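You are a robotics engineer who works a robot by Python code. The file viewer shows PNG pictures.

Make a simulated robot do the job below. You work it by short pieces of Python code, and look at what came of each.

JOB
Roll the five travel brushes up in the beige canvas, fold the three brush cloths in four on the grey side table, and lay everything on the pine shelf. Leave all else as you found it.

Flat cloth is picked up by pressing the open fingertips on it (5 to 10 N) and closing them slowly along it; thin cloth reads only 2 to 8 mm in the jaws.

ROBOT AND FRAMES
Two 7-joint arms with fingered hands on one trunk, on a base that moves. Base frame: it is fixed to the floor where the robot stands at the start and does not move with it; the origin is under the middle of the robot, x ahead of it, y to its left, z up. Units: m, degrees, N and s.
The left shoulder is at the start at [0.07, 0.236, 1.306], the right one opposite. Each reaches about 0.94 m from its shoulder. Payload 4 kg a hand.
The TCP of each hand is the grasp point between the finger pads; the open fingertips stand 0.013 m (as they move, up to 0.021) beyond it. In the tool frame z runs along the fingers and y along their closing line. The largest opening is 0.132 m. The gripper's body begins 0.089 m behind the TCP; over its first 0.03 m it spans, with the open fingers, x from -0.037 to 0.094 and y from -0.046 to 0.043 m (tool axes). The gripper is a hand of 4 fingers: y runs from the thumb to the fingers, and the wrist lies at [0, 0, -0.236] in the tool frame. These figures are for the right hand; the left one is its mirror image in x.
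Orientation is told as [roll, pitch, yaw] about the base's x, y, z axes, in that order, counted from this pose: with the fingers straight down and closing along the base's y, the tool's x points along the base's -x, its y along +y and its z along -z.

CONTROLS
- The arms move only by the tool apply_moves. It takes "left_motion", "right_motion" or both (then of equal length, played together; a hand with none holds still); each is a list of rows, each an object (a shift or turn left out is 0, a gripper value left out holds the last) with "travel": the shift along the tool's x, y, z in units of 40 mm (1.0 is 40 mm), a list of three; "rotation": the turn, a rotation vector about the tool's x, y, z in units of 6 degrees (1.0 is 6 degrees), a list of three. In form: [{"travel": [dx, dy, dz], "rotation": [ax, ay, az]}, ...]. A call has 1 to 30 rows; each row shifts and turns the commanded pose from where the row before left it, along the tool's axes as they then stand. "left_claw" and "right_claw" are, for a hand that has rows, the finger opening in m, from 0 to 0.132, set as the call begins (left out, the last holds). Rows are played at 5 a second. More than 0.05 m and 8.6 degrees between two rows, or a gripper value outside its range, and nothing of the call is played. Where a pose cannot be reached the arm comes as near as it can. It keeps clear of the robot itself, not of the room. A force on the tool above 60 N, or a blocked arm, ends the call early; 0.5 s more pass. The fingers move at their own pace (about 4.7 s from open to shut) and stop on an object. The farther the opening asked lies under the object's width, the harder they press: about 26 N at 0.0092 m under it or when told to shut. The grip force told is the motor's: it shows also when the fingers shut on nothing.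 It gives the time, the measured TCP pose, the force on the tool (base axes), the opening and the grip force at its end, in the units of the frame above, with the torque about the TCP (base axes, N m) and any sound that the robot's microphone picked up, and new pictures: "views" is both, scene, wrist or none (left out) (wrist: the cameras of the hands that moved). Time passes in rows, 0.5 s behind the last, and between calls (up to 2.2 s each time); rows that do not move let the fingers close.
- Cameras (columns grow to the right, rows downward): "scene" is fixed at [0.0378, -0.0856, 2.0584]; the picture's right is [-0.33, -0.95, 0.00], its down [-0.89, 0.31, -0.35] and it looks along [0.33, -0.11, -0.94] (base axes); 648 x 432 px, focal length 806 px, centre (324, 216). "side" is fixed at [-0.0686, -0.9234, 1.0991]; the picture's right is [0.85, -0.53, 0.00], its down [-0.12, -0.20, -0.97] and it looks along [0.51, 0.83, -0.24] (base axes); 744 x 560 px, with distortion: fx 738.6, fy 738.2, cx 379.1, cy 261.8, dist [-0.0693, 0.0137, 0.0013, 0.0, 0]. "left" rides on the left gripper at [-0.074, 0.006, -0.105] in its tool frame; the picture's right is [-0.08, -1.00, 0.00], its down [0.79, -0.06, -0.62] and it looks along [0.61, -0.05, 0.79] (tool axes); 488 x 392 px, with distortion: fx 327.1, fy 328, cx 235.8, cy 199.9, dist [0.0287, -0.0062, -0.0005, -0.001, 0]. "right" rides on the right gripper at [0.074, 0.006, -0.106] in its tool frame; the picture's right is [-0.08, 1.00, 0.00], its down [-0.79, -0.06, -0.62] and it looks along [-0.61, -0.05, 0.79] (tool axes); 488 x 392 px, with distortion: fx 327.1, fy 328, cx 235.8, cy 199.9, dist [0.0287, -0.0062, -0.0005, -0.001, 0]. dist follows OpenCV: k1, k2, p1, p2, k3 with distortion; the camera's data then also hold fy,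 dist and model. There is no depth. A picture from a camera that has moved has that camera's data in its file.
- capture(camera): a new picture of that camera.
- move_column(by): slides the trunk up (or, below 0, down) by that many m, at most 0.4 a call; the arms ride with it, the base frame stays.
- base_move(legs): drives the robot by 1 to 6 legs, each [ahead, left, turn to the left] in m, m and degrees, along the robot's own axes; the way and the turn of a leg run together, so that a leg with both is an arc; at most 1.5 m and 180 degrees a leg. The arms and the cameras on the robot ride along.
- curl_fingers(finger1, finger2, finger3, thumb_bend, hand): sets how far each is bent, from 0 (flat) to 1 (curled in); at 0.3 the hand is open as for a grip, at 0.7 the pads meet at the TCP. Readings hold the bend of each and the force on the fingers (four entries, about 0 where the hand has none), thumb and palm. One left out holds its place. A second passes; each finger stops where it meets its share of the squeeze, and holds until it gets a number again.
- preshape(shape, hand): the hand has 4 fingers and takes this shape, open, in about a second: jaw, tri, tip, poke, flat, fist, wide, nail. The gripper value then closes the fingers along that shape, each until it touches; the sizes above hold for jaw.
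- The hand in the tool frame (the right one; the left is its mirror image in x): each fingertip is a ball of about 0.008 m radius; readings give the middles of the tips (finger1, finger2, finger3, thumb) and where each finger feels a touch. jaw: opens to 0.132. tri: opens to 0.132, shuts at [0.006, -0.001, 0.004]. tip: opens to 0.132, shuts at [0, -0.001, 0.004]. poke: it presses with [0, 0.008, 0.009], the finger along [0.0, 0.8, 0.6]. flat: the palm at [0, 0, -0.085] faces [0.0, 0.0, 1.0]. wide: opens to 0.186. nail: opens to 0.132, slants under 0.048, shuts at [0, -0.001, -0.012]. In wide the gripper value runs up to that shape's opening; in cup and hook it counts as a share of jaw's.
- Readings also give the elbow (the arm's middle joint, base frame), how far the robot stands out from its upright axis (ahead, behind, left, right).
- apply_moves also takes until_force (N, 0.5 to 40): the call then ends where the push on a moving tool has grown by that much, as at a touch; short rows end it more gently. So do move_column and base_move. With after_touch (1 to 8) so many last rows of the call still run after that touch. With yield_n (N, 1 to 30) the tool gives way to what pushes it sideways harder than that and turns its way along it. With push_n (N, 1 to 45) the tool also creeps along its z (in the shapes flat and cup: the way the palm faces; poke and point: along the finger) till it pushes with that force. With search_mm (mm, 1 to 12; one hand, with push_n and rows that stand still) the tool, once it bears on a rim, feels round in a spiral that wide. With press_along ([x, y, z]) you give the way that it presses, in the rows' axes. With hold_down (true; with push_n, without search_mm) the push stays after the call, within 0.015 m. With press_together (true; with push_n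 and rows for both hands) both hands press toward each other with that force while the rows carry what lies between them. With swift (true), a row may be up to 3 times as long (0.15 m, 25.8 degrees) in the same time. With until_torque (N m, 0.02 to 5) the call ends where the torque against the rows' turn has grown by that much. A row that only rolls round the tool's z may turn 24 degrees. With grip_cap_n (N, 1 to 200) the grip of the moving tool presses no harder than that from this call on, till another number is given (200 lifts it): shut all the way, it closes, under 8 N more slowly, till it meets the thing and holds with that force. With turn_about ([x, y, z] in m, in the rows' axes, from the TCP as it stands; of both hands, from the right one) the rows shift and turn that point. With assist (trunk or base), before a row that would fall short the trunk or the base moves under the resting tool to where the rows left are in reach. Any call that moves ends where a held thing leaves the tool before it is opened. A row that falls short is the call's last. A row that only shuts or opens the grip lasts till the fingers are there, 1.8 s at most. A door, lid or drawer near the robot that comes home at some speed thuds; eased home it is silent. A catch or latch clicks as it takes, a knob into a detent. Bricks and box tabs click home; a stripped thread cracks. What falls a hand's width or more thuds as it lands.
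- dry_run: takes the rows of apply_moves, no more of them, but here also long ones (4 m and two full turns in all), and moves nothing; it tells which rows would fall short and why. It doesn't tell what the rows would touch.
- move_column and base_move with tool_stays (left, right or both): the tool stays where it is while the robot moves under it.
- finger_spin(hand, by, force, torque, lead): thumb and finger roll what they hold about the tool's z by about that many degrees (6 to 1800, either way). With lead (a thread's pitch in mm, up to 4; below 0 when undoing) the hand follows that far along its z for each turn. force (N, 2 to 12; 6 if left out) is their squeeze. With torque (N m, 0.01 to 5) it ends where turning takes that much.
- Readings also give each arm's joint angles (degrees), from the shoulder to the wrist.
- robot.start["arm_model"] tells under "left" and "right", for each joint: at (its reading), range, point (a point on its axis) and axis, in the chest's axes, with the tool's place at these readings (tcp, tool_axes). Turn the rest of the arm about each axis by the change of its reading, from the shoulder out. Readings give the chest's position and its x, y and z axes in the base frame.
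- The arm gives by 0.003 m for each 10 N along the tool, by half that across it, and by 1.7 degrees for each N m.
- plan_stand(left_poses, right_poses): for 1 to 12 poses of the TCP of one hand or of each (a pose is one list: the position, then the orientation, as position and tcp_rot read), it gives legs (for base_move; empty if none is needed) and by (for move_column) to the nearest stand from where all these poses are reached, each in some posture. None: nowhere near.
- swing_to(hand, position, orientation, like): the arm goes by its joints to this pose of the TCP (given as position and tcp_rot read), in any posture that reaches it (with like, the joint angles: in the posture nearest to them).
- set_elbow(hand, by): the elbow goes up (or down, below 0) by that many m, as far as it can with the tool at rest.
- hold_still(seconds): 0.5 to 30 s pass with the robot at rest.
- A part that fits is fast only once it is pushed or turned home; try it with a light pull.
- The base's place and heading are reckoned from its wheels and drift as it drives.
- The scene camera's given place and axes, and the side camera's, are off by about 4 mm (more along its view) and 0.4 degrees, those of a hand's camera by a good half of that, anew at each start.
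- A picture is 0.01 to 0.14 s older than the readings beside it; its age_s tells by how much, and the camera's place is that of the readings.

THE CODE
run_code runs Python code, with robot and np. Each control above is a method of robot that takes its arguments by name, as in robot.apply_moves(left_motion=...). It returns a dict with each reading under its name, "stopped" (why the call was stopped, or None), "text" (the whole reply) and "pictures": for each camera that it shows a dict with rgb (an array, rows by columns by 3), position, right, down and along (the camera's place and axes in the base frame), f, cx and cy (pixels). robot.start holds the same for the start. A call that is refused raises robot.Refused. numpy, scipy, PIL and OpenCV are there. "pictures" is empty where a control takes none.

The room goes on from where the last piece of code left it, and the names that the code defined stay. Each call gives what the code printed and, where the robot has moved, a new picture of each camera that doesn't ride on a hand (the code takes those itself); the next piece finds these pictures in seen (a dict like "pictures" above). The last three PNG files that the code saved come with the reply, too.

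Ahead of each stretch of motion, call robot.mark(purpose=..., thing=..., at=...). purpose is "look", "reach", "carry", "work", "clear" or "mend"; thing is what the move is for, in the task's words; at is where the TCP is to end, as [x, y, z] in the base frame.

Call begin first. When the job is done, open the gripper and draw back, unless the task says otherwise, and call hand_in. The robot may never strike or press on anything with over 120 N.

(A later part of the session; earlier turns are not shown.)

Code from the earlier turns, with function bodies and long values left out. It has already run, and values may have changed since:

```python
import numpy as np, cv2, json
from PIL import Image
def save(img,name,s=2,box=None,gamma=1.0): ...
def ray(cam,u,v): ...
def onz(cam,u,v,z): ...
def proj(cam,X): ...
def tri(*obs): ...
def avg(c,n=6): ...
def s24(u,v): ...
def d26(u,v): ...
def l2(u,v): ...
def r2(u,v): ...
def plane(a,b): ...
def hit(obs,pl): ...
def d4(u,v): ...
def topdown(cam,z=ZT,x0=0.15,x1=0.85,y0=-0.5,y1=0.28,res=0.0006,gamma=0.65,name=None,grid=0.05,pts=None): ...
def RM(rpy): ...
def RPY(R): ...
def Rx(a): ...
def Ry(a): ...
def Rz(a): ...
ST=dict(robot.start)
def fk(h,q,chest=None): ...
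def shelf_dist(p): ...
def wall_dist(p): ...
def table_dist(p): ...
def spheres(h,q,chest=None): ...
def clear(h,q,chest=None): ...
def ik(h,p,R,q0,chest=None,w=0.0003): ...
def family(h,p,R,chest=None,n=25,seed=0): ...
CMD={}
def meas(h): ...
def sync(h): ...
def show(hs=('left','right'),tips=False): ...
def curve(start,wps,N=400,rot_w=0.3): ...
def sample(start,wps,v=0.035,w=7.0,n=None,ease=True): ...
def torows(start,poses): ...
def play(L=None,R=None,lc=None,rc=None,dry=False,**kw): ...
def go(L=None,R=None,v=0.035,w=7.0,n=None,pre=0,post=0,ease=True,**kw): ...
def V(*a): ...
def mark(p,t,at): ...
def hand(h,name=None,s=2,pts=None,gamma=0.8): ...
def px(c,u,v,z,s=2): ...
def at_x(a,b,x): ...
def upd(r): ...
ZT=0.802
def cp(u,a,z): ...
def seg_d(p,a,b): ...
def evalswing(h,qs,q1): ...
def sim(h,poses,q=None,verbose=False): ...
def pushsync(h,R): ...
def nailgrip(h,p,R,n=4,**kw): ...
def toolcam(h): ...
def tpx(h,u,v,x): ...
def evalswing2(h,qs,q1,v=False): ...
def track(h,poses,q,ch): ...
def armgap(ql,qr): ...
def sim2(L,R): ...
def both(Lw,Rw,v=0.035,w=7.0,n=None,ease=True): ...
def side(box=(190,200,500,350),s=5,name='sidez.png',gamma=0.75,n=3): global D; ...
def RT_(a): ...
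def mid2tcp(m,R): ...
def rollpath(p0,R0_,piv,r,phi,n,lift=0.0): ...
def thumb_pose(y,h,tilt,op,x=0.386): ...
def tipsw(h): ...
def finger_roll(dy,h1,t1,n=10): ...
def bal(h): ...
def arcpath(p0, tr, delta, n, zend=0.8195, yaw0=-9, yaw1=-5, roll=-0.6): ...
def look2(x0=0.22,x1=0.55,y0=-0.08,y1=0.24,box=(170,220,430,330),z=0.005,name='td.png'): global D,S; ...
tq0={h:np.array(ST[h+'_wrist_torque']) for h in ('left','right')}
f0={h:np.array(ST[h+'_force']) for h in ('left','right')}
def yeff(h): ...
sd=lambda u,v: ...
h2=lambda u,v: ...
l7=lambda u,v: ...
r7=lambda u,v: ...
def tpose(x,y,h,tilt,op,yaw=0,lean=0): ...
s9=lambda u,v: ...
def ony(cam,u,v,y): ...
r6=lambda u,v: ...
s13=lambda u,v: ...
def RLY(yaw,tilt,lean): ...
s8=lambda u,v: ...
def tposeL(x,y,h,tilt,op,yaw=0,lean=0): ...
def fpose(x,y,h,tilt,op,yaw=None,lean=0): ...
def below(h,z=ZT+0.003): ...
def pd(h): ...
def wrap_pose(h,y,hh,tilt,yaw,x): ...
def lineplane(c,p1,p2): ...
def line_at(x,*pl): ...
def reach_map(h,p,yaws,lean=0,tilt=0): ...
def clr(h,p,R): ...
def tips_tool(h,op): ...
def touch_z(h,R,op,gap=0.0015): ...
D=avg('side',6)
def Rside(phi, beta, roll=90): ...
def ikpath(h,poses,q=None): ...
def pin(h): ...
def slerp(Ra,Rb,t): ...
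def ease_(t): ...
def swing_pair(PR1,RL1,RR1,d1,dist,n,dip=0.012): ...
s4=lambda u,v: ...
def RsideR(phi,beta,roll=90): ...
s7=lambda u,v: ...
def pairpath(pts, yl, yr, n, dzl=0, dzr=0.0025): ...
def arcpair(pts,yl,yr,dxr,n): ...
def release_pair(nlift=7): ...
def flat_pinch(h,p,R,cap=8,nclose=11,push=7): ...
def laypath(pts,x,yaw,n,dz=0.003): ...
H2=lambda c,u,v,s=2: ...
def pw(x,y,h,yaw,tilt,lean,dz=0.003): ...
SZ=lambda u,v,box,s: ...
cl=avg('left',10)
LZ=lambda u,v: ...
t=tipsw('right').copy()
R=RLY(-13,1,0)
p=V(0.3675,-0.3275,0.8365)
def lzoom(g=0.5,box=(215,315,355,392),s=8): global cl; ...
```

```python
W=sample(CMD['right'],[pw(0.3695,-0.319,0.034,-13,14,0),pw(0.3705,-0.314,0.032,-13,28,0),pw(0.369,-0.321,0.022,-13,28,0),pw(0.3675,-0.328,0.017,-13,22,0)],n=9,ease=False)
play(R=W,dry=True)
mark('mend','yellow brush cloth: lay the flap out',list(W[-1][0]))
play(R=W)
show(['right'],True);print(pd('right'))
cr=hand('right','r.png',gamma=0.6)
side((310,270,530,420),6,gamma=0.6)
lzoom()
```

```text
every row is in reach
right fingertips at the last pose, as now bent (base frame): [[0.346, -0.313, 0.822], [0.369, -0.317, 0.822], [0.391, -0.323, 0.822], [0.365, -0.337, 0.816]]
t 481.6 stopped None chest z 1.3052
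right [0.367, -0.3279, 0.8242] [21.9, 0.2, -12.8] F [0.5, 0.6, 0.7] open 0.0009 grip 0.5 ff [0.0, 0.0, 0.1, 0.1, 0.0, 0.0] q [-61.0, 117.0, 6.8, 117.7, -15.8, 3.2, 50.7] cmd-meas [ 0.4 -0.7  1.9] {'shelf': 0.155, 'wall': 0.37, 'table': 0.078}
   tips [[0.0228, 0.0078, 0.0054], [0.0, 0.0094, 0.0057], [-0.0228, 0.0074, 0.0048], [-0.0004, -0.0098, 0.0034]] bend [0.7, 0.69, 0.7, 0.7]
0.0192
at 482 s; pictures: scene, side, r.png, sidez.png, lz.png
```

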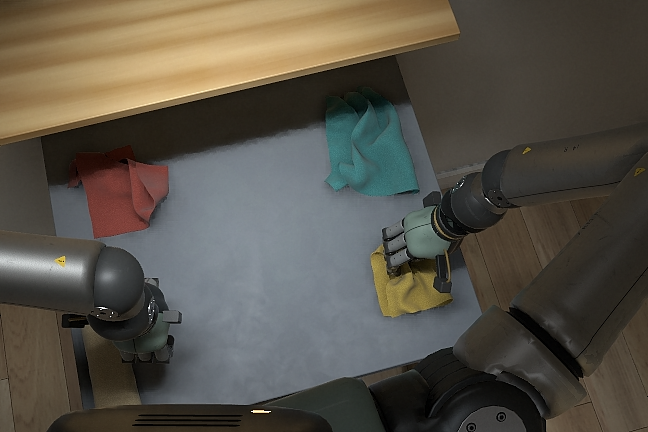

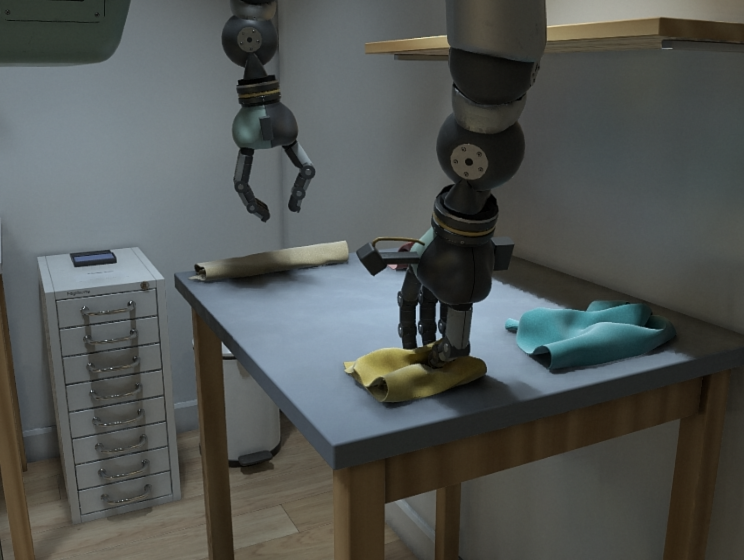

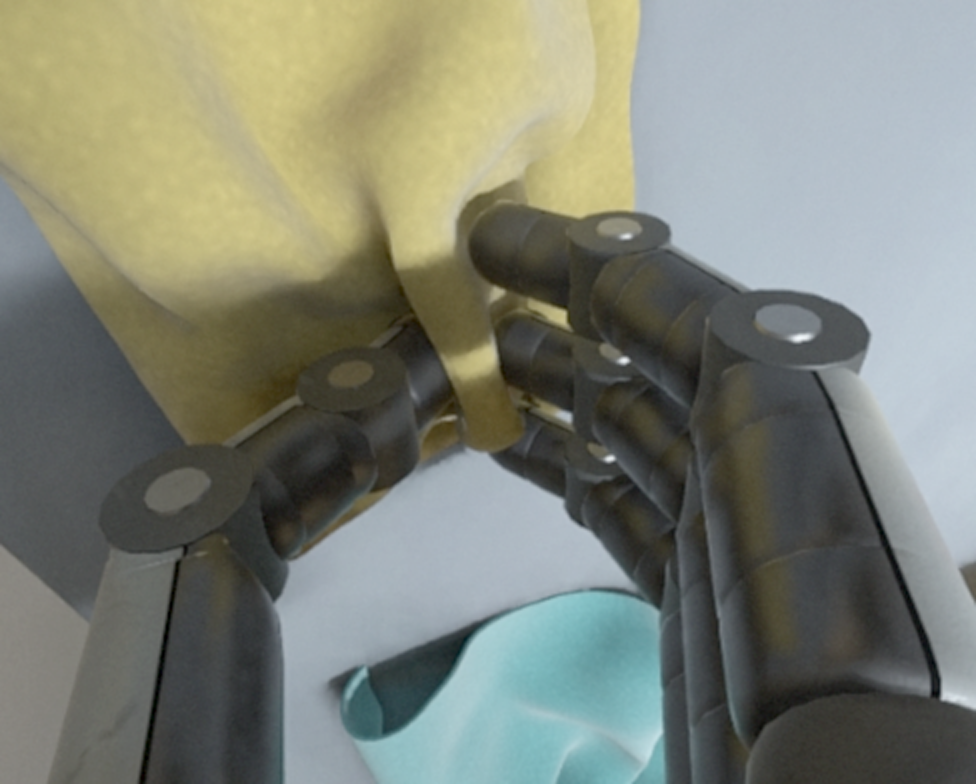

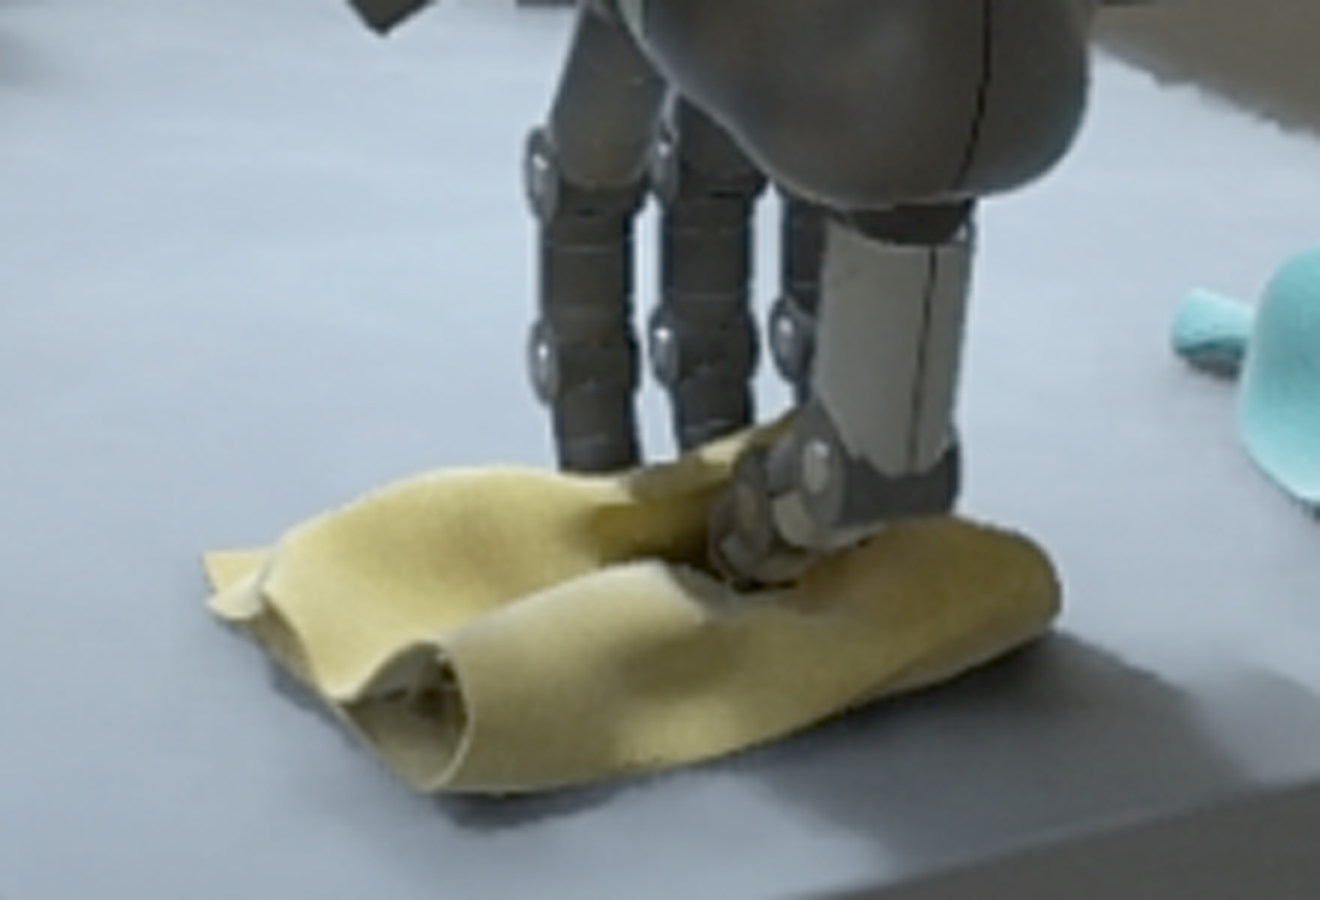

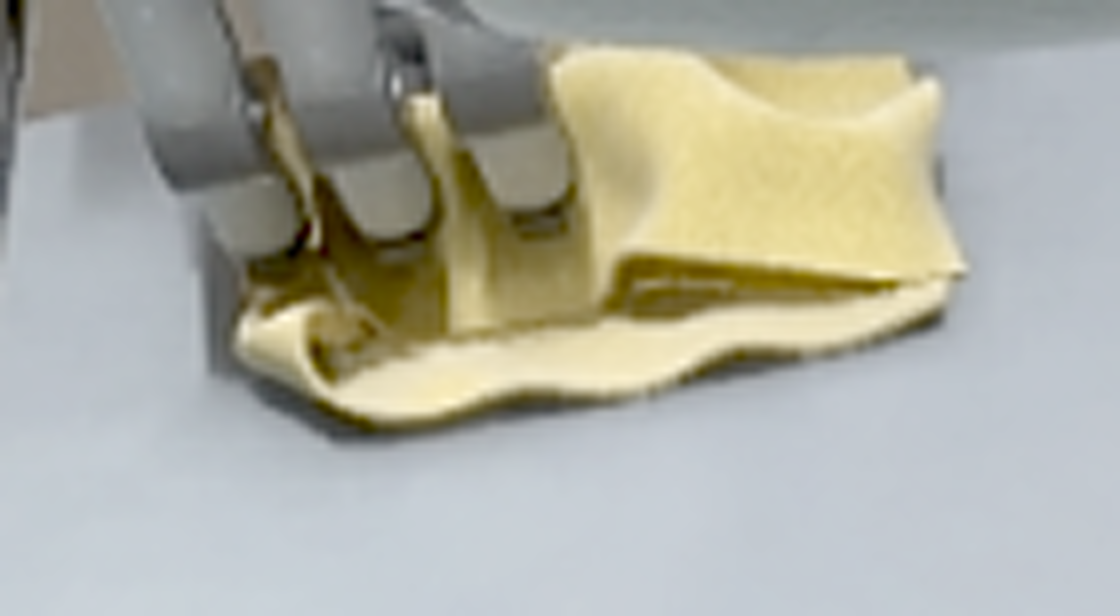

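```python
W=sample(CMD['right'],[pw(0.3675,-0.3285,0.0145,-13,10,0),pw(0.3675,-0.3285,0.013,-13,0,0)],n=4,ease=False)
play(R=W)
print(ST['right_force'])
RY=RLY(-13,0,0)
play(R=[CMD['right']]*4,push_n=4)
print('yeff',yeff('right'));bal('right')
show(['right'],True)
cr=hand('right','r.png',gamma=0.6)
lzoom()
```

```text
[0.2, 0.8, 2.5]
yeff 0.010301260262366612
right dF [0.1 0.4 3.7] dT [ 0.04 -0.02  0.01] tips z [0.0127 0.0131 0.0129 0.014 ]
t 483.7 stopped None chest z 1.3055
right [0.3668, -0.327, 0.8199] [0.0, 0.4, -13.0] F [0.5, 0.8, 3.5] open 0.0012 grip 0.6 ff [0.1, 0.0, 0.1, 0.0, 0.0, 0.1] q [-66.2, 141.3, 11.5, 121.8, -25.9, -10.0, 75.8] cmd-meas [0. 0. 0.] {'shelf': 0.12, 'wall': 0.351, 'table': 0.082}
   tips [[0.0228, 0.0078, 0.0054], [0.0001, 0.0102, 0.0048], [-0.0228, 0.0074, 0.0048], [0.0002, -0.0116, 0.0039]] bend [0.7, 0.69, 0.7, 0.7]
at 487 s; pictures: scene, side, r.png, lz.png
```

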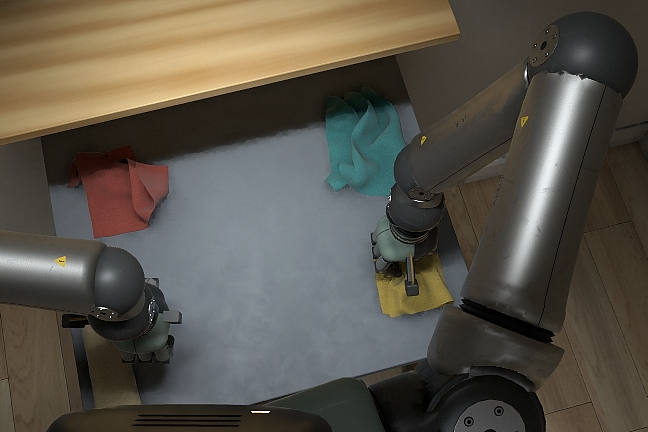

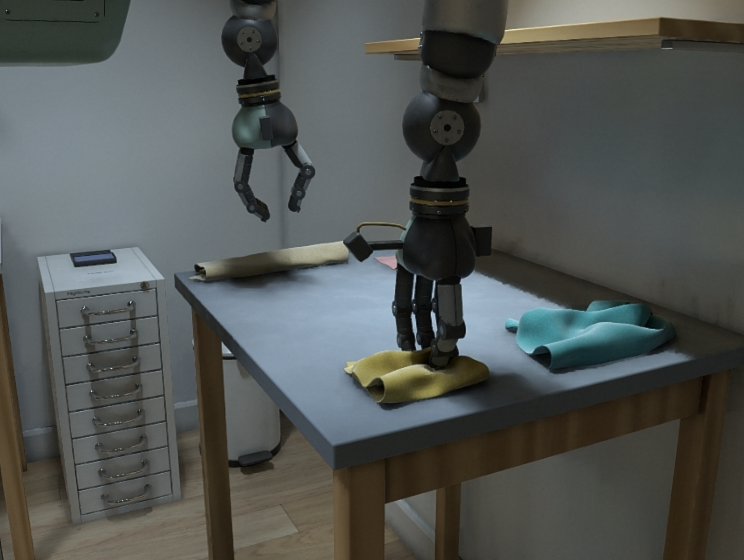

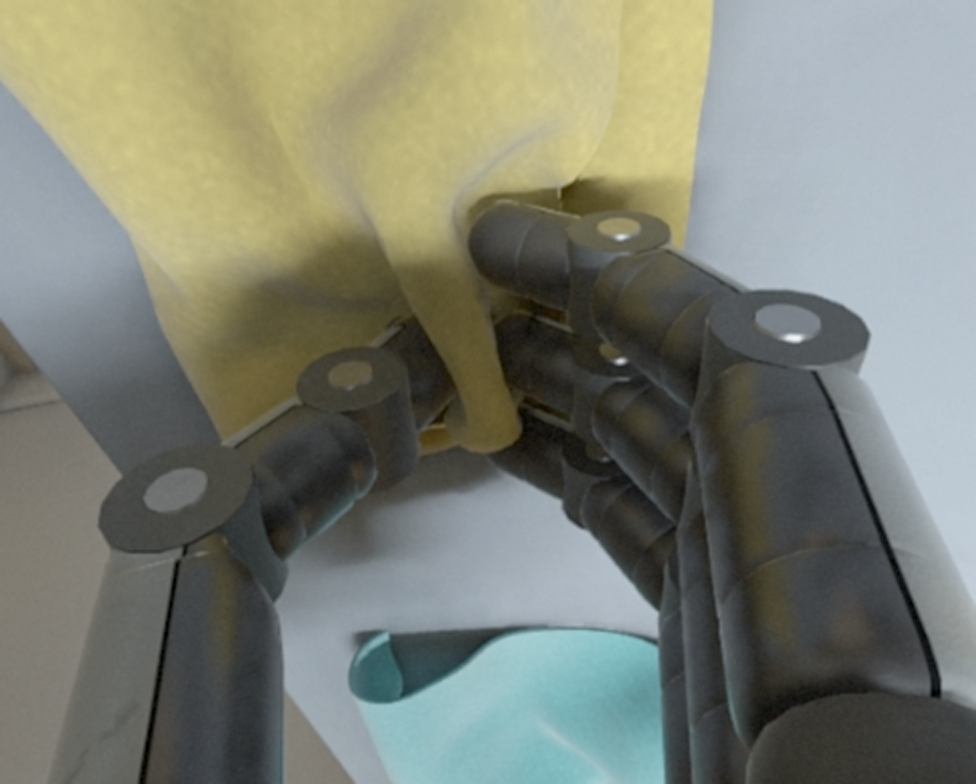

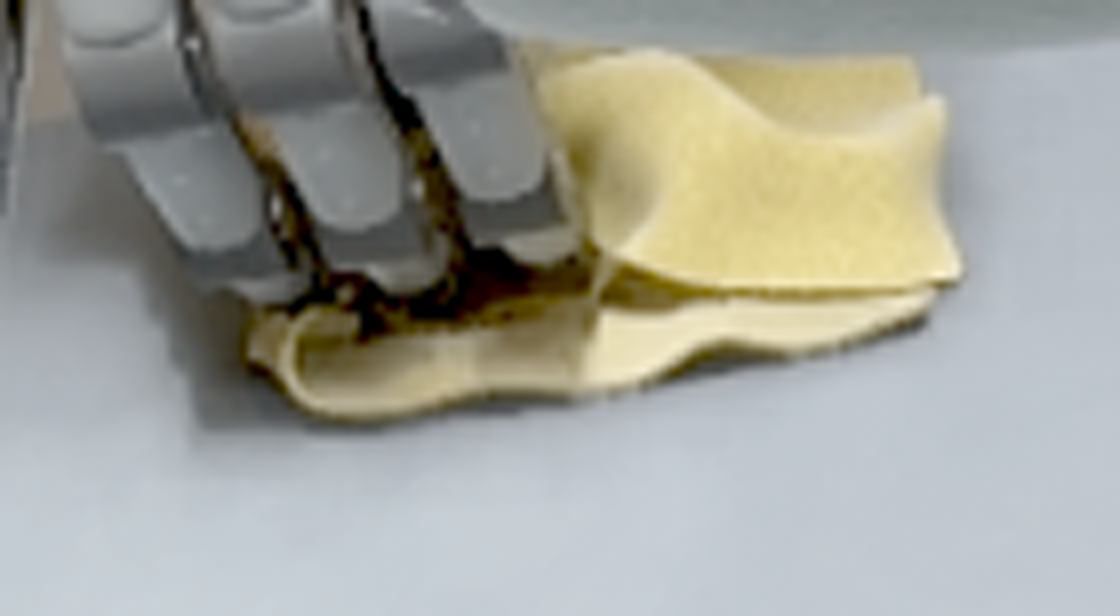

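```python
p=meas('right')[0];R=RLY(-13,2.5,0)
play(R=[(p,R)]*2,push_n=4)
print('yeff',yeff('right'));bal('right')
pushsync('right',R)
play(R=[CMD['right']]*8,rc=0.042,push_n=4)
print('yeff',yeff('right'));bal('right')
show(['right'],True)
cr=hand('right','r.png',gamma=0.6)
side((310,270,530,420),6,gamma=0.6)
lzoom()
```

```text
yeff -0.0020238512359197157
right dF [0.1 0.3 3.5] dT [-0.01 -0.03  0.  ] tips z [0.013  0.0136 0.0134 0.0137]
yeff -0.020867890762819294
right dF [-0.7 -1.3  4.5] dT [-0.12 -0.02  0.  ] tips z [0.0129 0.0124 0.0131 0.0114]
t 492.2 stopped None chest z 1.3056
right [0.3671, -0.3275, 0.8189] [1.9, 0.2, -13.0] F [-0.3, -0.9, 4.3] open 0.0408 grip 0.1 ff [0.1, 0.1, 0.1, 0.1, 0.1, 0.0] q [-65.8, 139.2, 10.7, 121.6, -24.2, -9.8, 73.3] cmd-meas [0. 0. 0.] {'shelf': 0.122, 'wall': 0.354, 'table': 0.081}
   tips [[0.0228, 0.0289, 0.005], [-0.0002, 0.029, 0.0055], [-0.0223, 0.0291, 0.0047], [-0.0001, -0.0297, 0.0045]] bend [0.57, 0.57, 0.57, 0.58]
at 492 s; pictures: scene, side, r.png, sidez.png, lz.png
```

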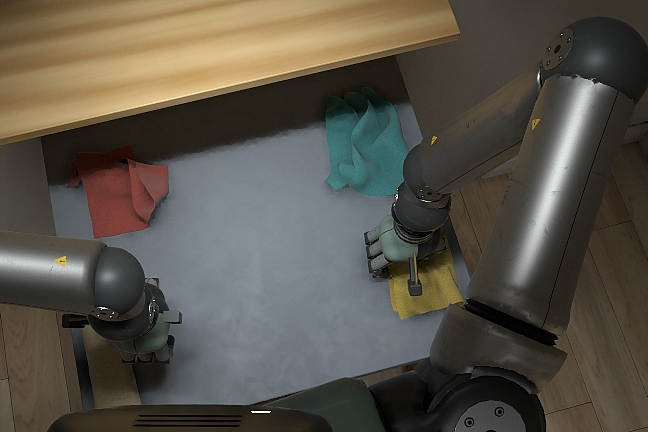

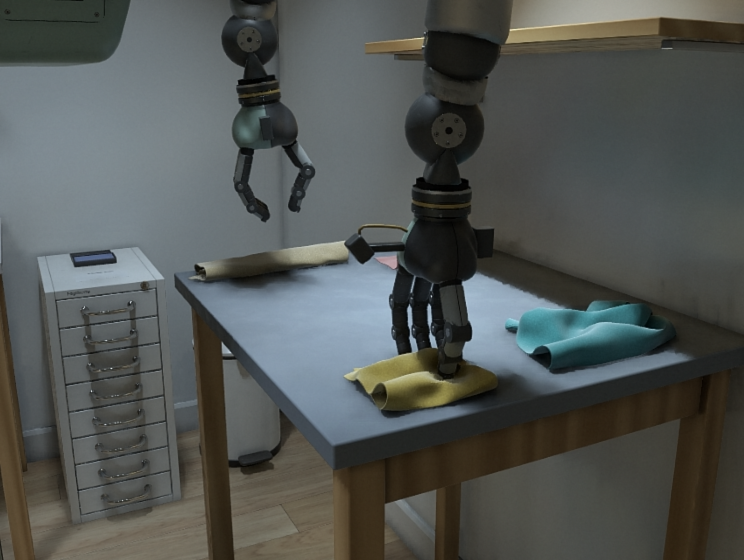

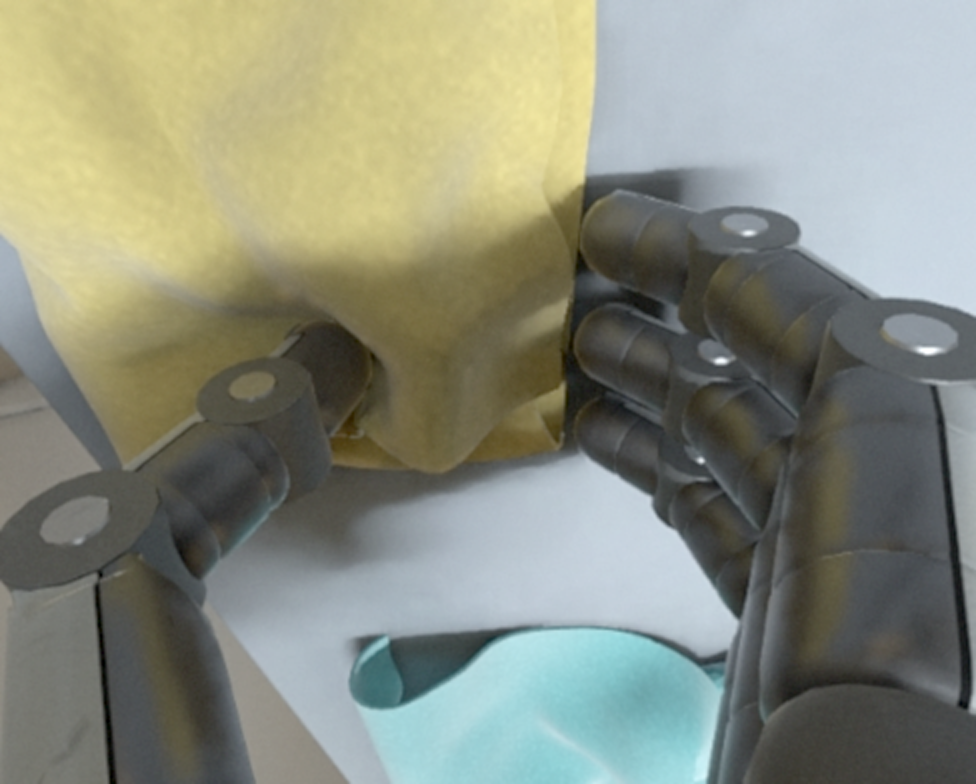

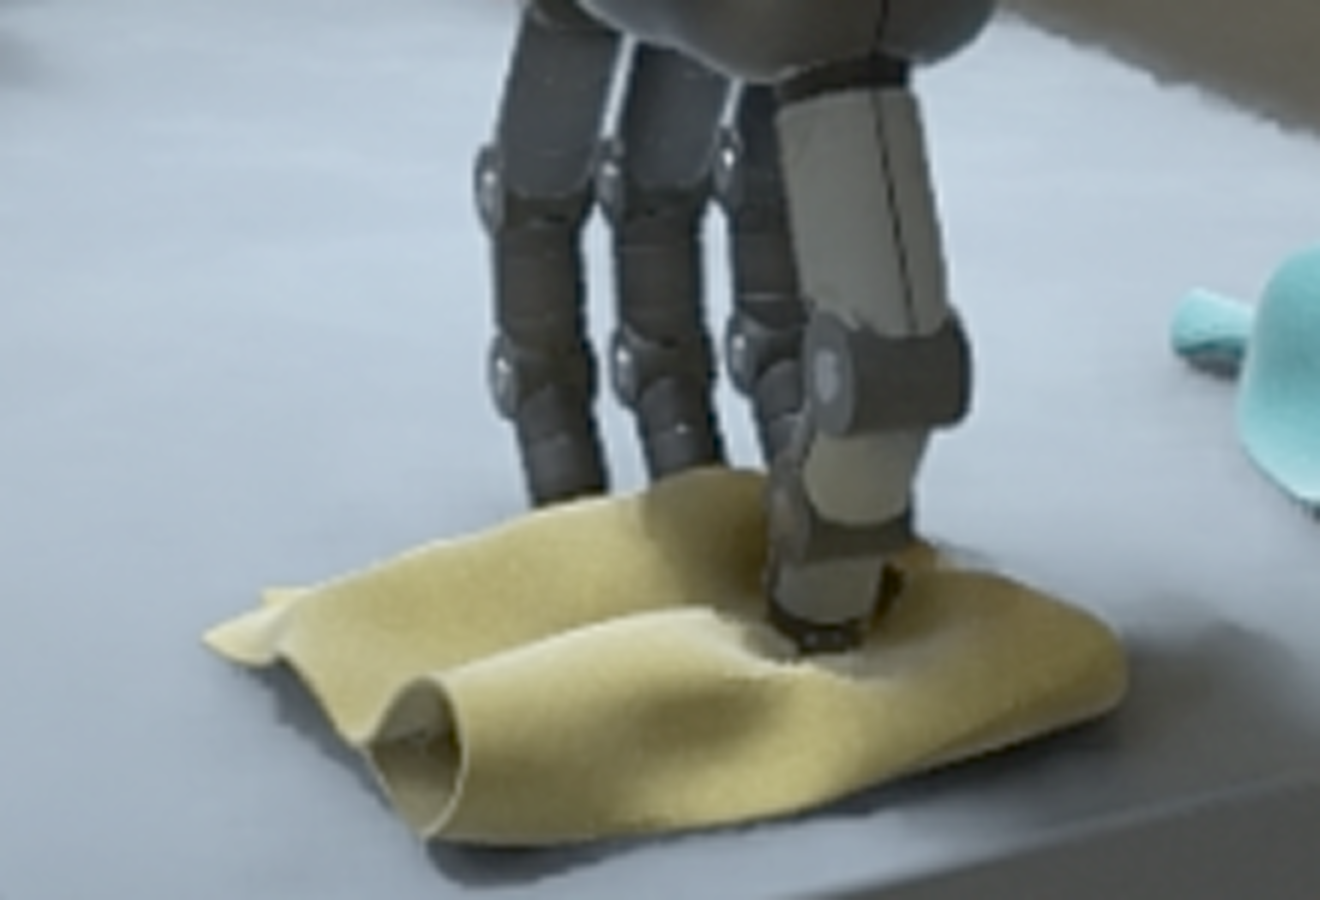

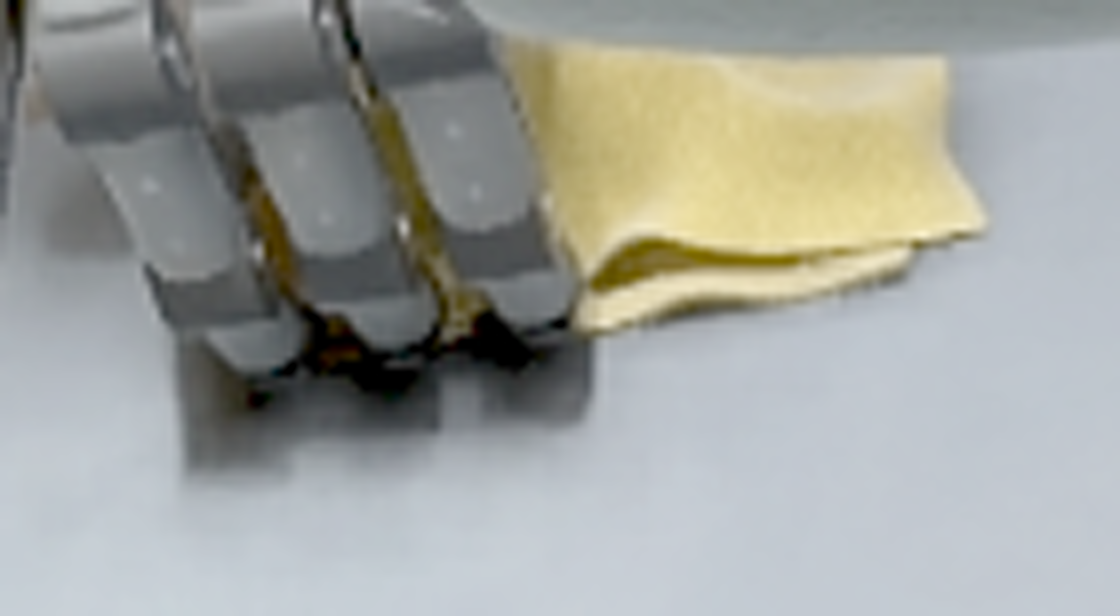

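```python
mark('clear','yellow brush cloth',[0.36,-0.345,0.875])
go(R=[(V(0.367,-0.3285,0.835),RLY(-13,2,0)),(V(0.352,-0.345,0.875),RLY(-13,2,0))],n=5)
show(['right'])
cr=hand('right','r.png',gamma=0.7)
side((320,290,530,430),6,gamma=0.6)
lzoom(0.8)
```

```text
t 493.7 stopped None chest z 1.3051
right [0.3517, -0.3449, 0.8739] [2.6, -0.3, -12.9] F [0.1, 0.1, -0.2] open 0.0411 grip 0.2 ff [0.0, 0.0, 0.0, 0.1, 0.0, 0.0] q [-51.7, 130.3, 6.8, 129.3, -32.0, -8.1, 69.3] cmd-meas [ 0.3 -0.1  1.1] {'shelf': 0.143, 'wall': 0.374, 'table': 0.136}
at 494 s; pictures: scene, side, r.png, sidez.png, lz.png
```

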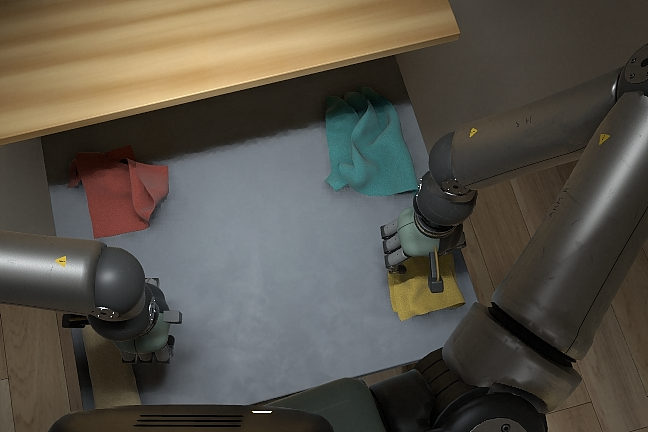

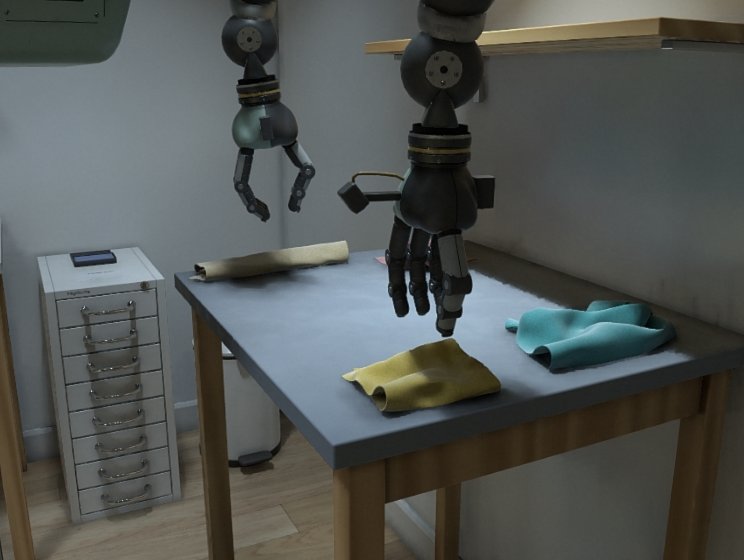

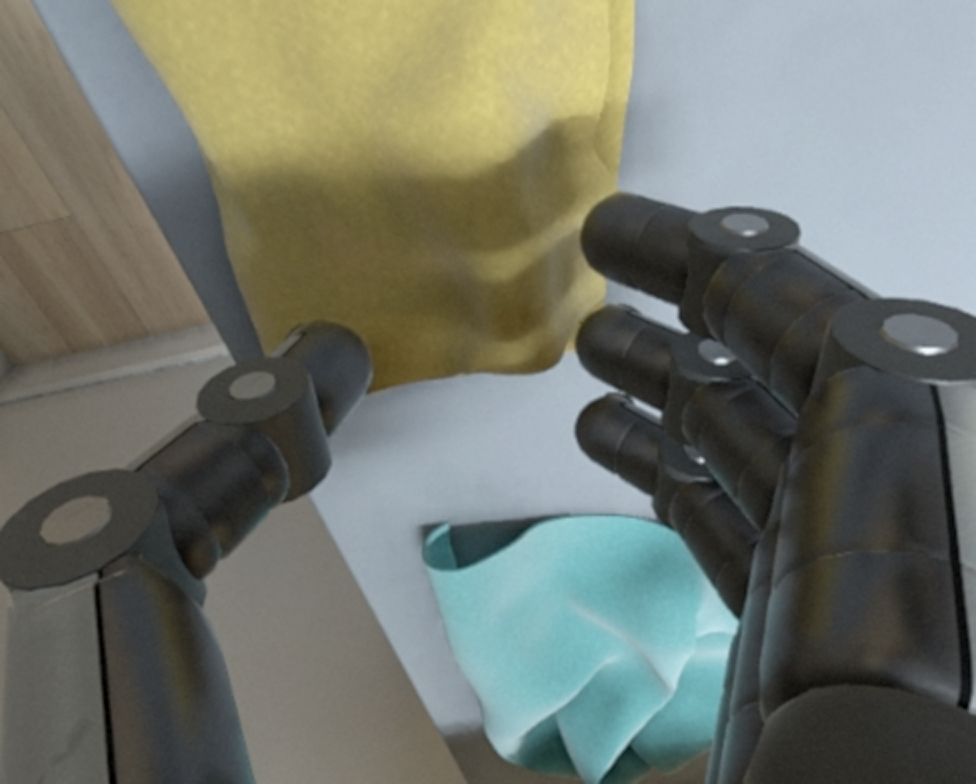

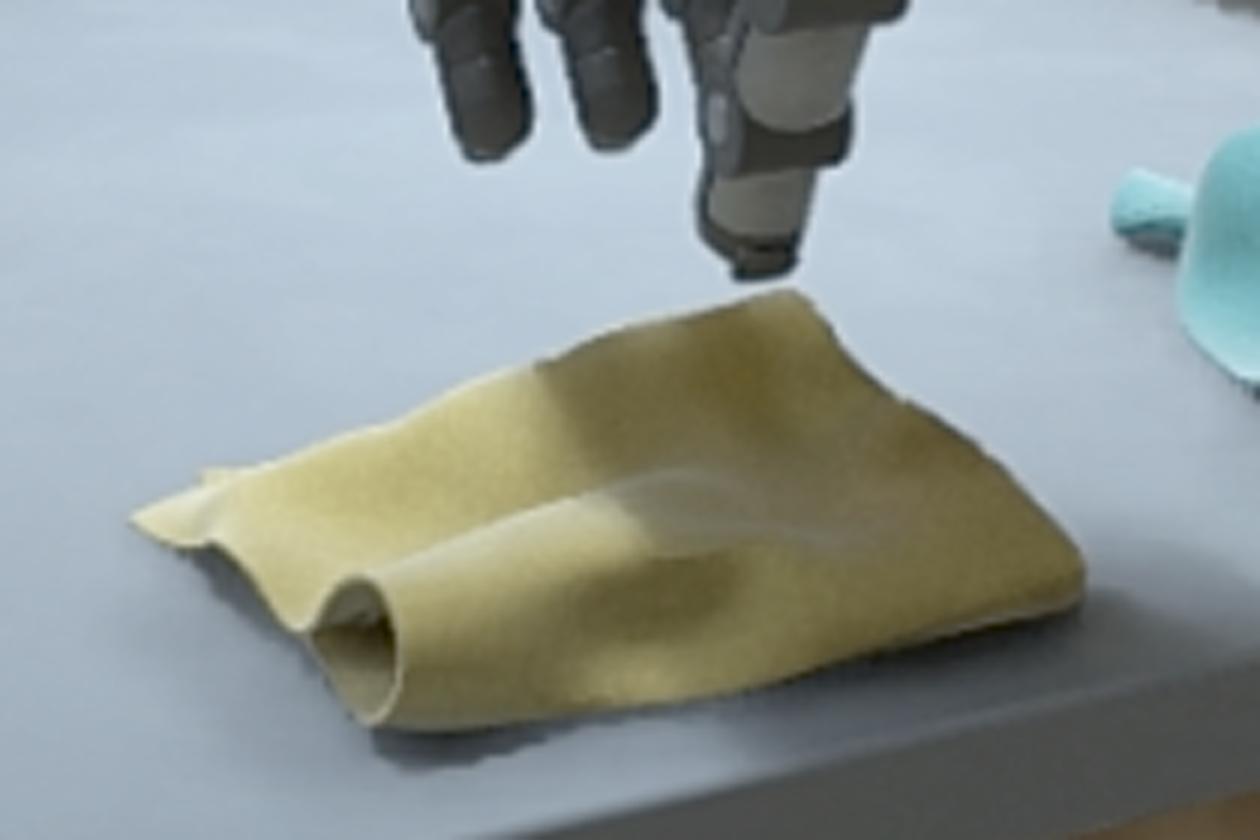

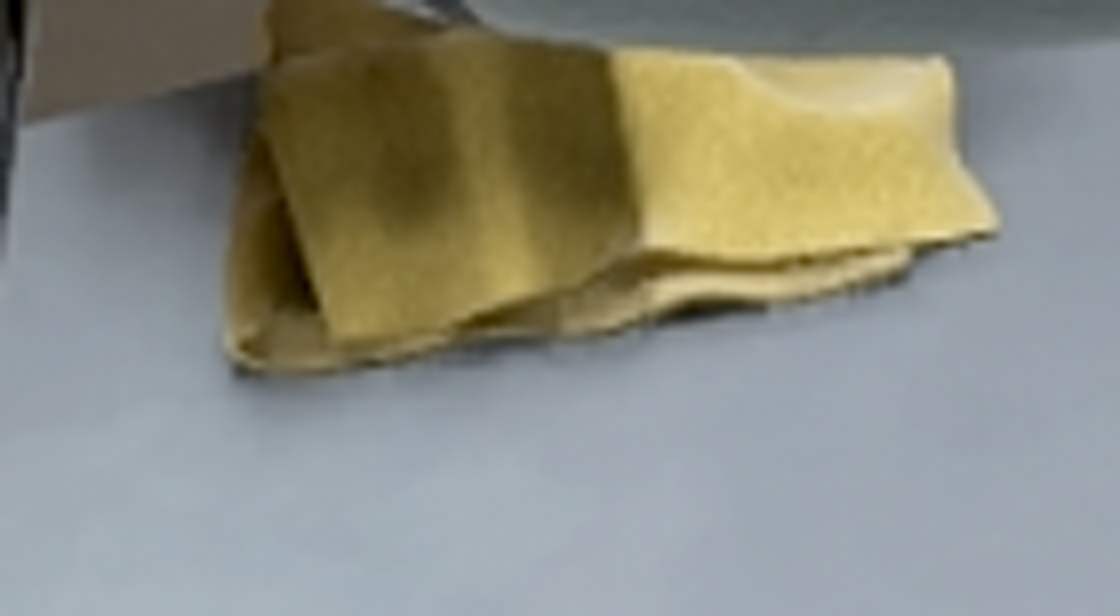

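```python
bs=(320,290)
LZ=lambda u,v:(354.5-(u+.5)/8,391.5-(v+.5)/8)
print('ridge far',tri((D,*SZ(795,292,bs,6)),H2(cr,520,373)),tri(H2(cr,545,371),(cl,*LZ(265,85))))
for u,v,y in ((795,292,-0.338),(640,322,-0.33),(480,378,-0.325),(360,575,-0.405),(680,468,-0.39)): print(ony(D,*SZ(u,v,bs,6),y))
print('foot',onz(cl,*LZ(330,345),0.807).round(4),'B',onz(cl,*LZ(235,365),0.805).round(4),'A',onz(cl,*LZ(912,262),0.806).round(4),'topA',onz(cl,*LZ(998,225),0.807).round(4))
print('K',onz(D,*SZ(1080,603,bs,6),0.806).round(4),'M',onz(D,*SZ(372,726,bs,6),0.804).round(4))
topdown(cr,0.825,0.25,0.45,-0.46,-0.26,0.00025,name='td.png',grid=0.02)
```

```text
ridge far (array([ 0.3826, -0.3398,  0.838 ]), [0.0003, 0.0003]) (array([ 0.382 , -0.3326,  0.8363]), [0.0026, 0.0026])
[ 0.3842 -0.338   0.0353]
[ 0.3567 -0.33    0.0325]
[ 0.3267 -0.325   0.0265]
[ 0.2528 -0.405   0.0359]
[ 0.3219 -0.39    0.0331]
foot [ 0.3826 -0.3015  0.807 ] B [ 0.3989 -0.3075  0.805 ] A [ 0.2885 -0.2781  0.806 ] topA [ 0.2733 -0.2798  0.807 ]
K [ 0.386  -0.4139  0.806 ] M [ 0.2653 -0.3885  0.804 ]
at 494 s; pictures: td.png
```

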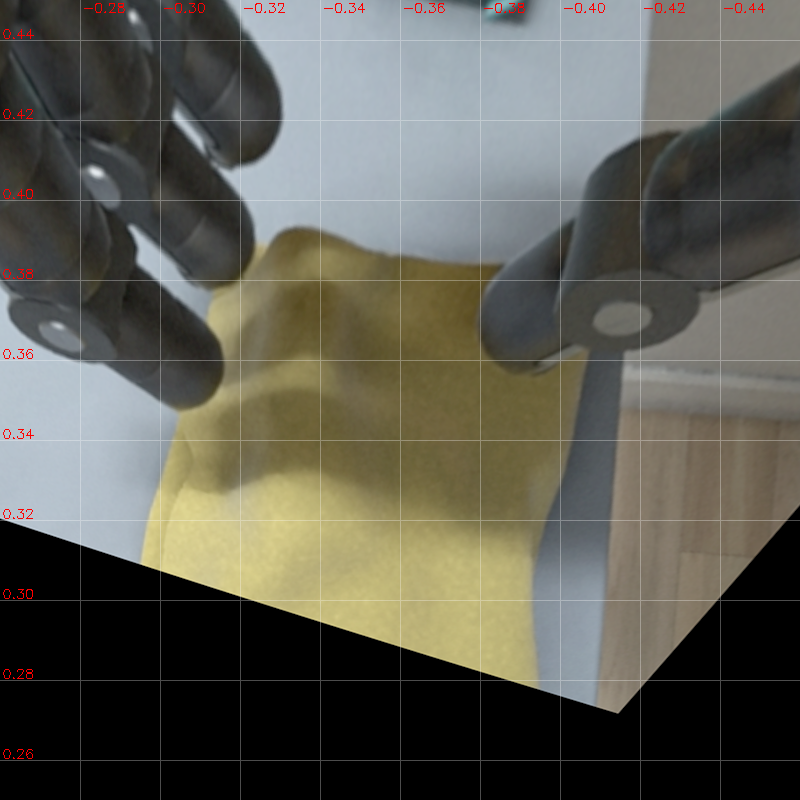

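```python
R=RLY(-13,-0.5,0)
mark('work','yellow brush cloth: pat the fold flat',[0.3475,-0.36,0.82])
go(R=[(V(0.348,-0.357,0.848),R),(V(0.3475,-0.3605,0.8215),R)],n=6)
play(R=[CMD['right']]*4,push_n=4)
print('yeff',yeff('right'));bal('right')
cr=hand('right','r.png',gamma=0.7)
side((320,290,530,430),6,gamma=0.6)
lzoom(0.8)
```

```text
yeff 0.03635578774672472
right dF [-0.4  0.   2.3] dT [ 0.08 -0.02  0.  ] tips z [0.0124 0.0125 0.0128 0.0126]
at 496 s; pictures: scene, side, r.png, sidez.png, lz.png
```

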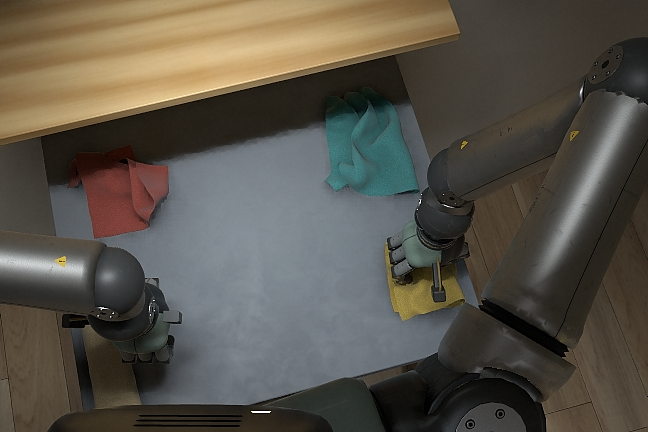

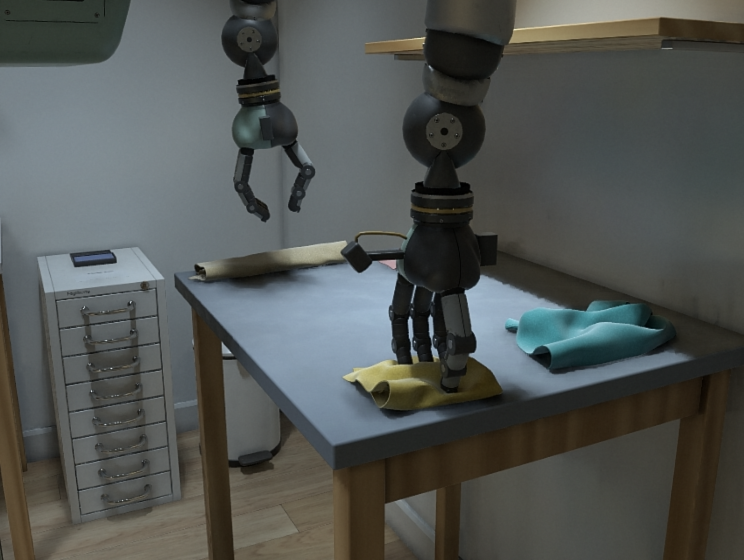

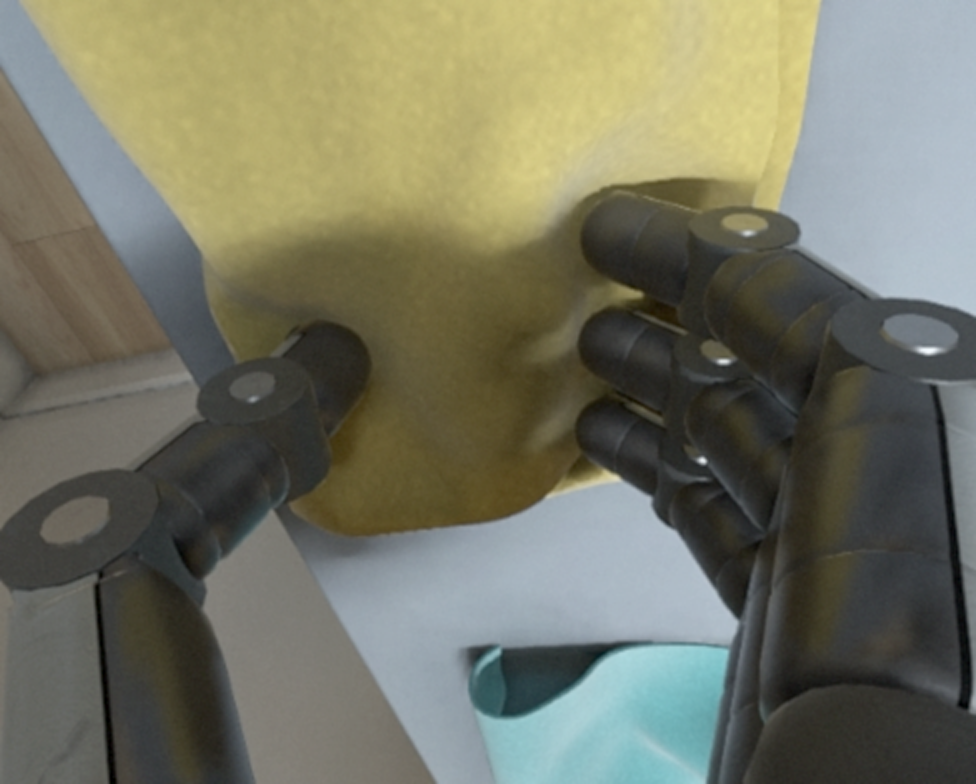

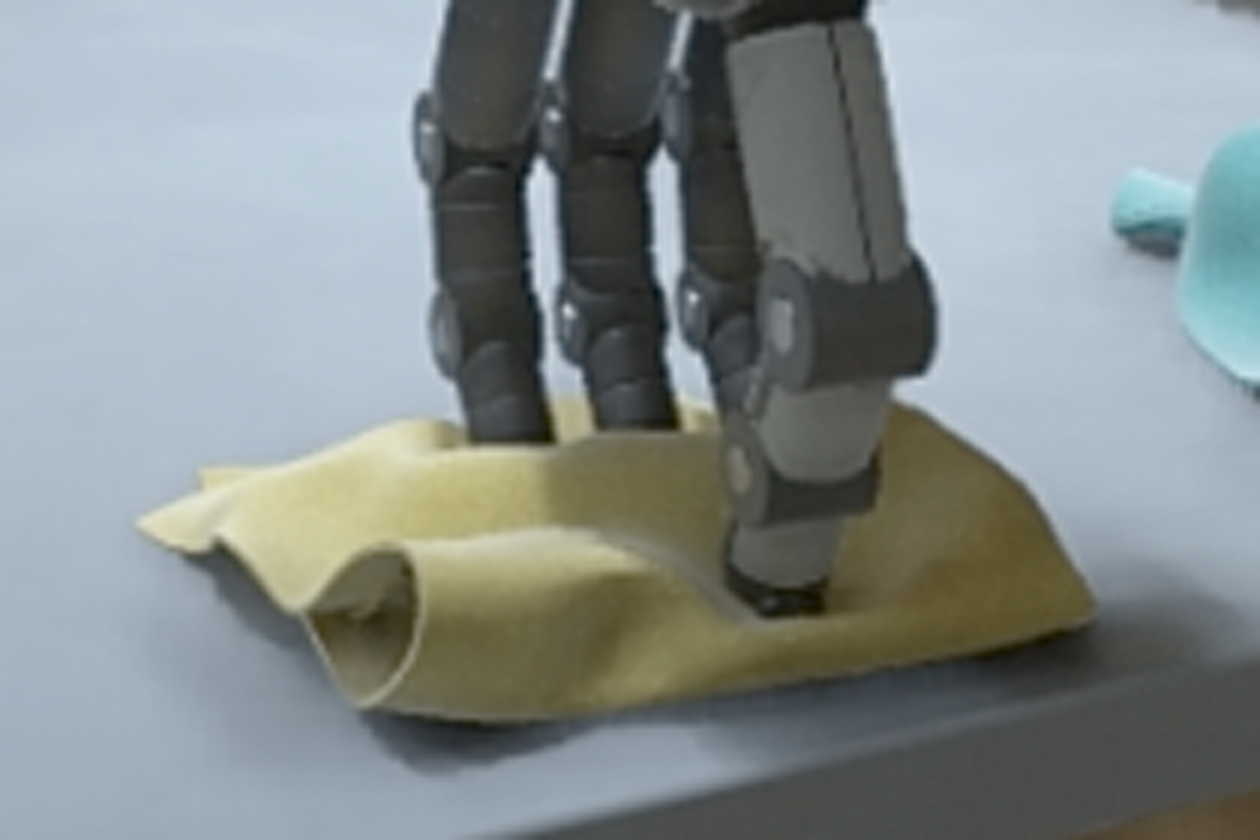

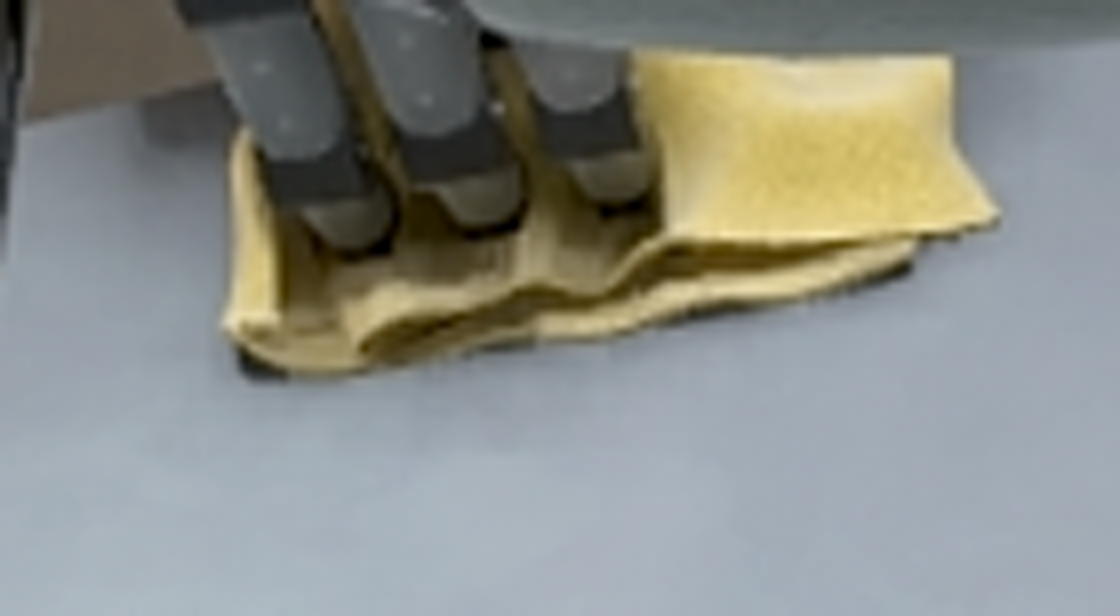

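```python
p=meas('right')[0];R=RLY(-13,0.3,0)
c0=V(0.33,-0.35,0);c1_=V(0.292,-0.348,0)
W=[]
for i in range(1,7):
    t=ease_(i/6);Q=Rz(8*t);W.append((c0+(c1_-c0)*t+Q@(p-c0),Q@R))
mark('carry','folded yellow brush cloth: aside',list(W[-1][0]))
play(R=W,push_n=3.5)
bal('right')
p,R=meas('right')
mark('reach','teal brush cloth',[0.44,-0.39,0.89])
go(R=[(p+V(0,0,0.02),R),(p+V(0.02,-0.005,0.06),RLY(-5,2,2)),(V(0.41,-0.37,0.905),RLY(-5,2,6))],n=8)
show(['right'])
cr=hand('right','r.png',gamma=0.7)
side((290,280,530,430),6,gamma=0.6)
sc=avg('scene',5);topdown(sc,0.815,0.2,0.72,-0.48,-0.2,0.0005,name='td.png')
```

```text
right dF [ 0.4 -0.4  2.9] dT [ 0.12 -0.04 -0.01] tips z [0.0121 0.0123 0.0126 0.0123]
t 499.9 stopped None chest z 1.3057
right [0.4109, -0.3693, 0.9031] [2.2, -5.7, -4.9] F [0.3, -0.1, 0.1] open 0.0414 grip 0.0 ff [0.0, 0.0, 0.0, 0.1, 0.1, 0.0] q [-45.7, 130.7, 5.6, 124.6, -31.8, -3.9, 58.6] cmd-meas [-0.9 -0.7  1.9] {'shelf': 0.112, 'wall': 0.328, 'table': 0.165}
at 500 s; pictures: scene, side, r.png, sidez.png, td.png
```

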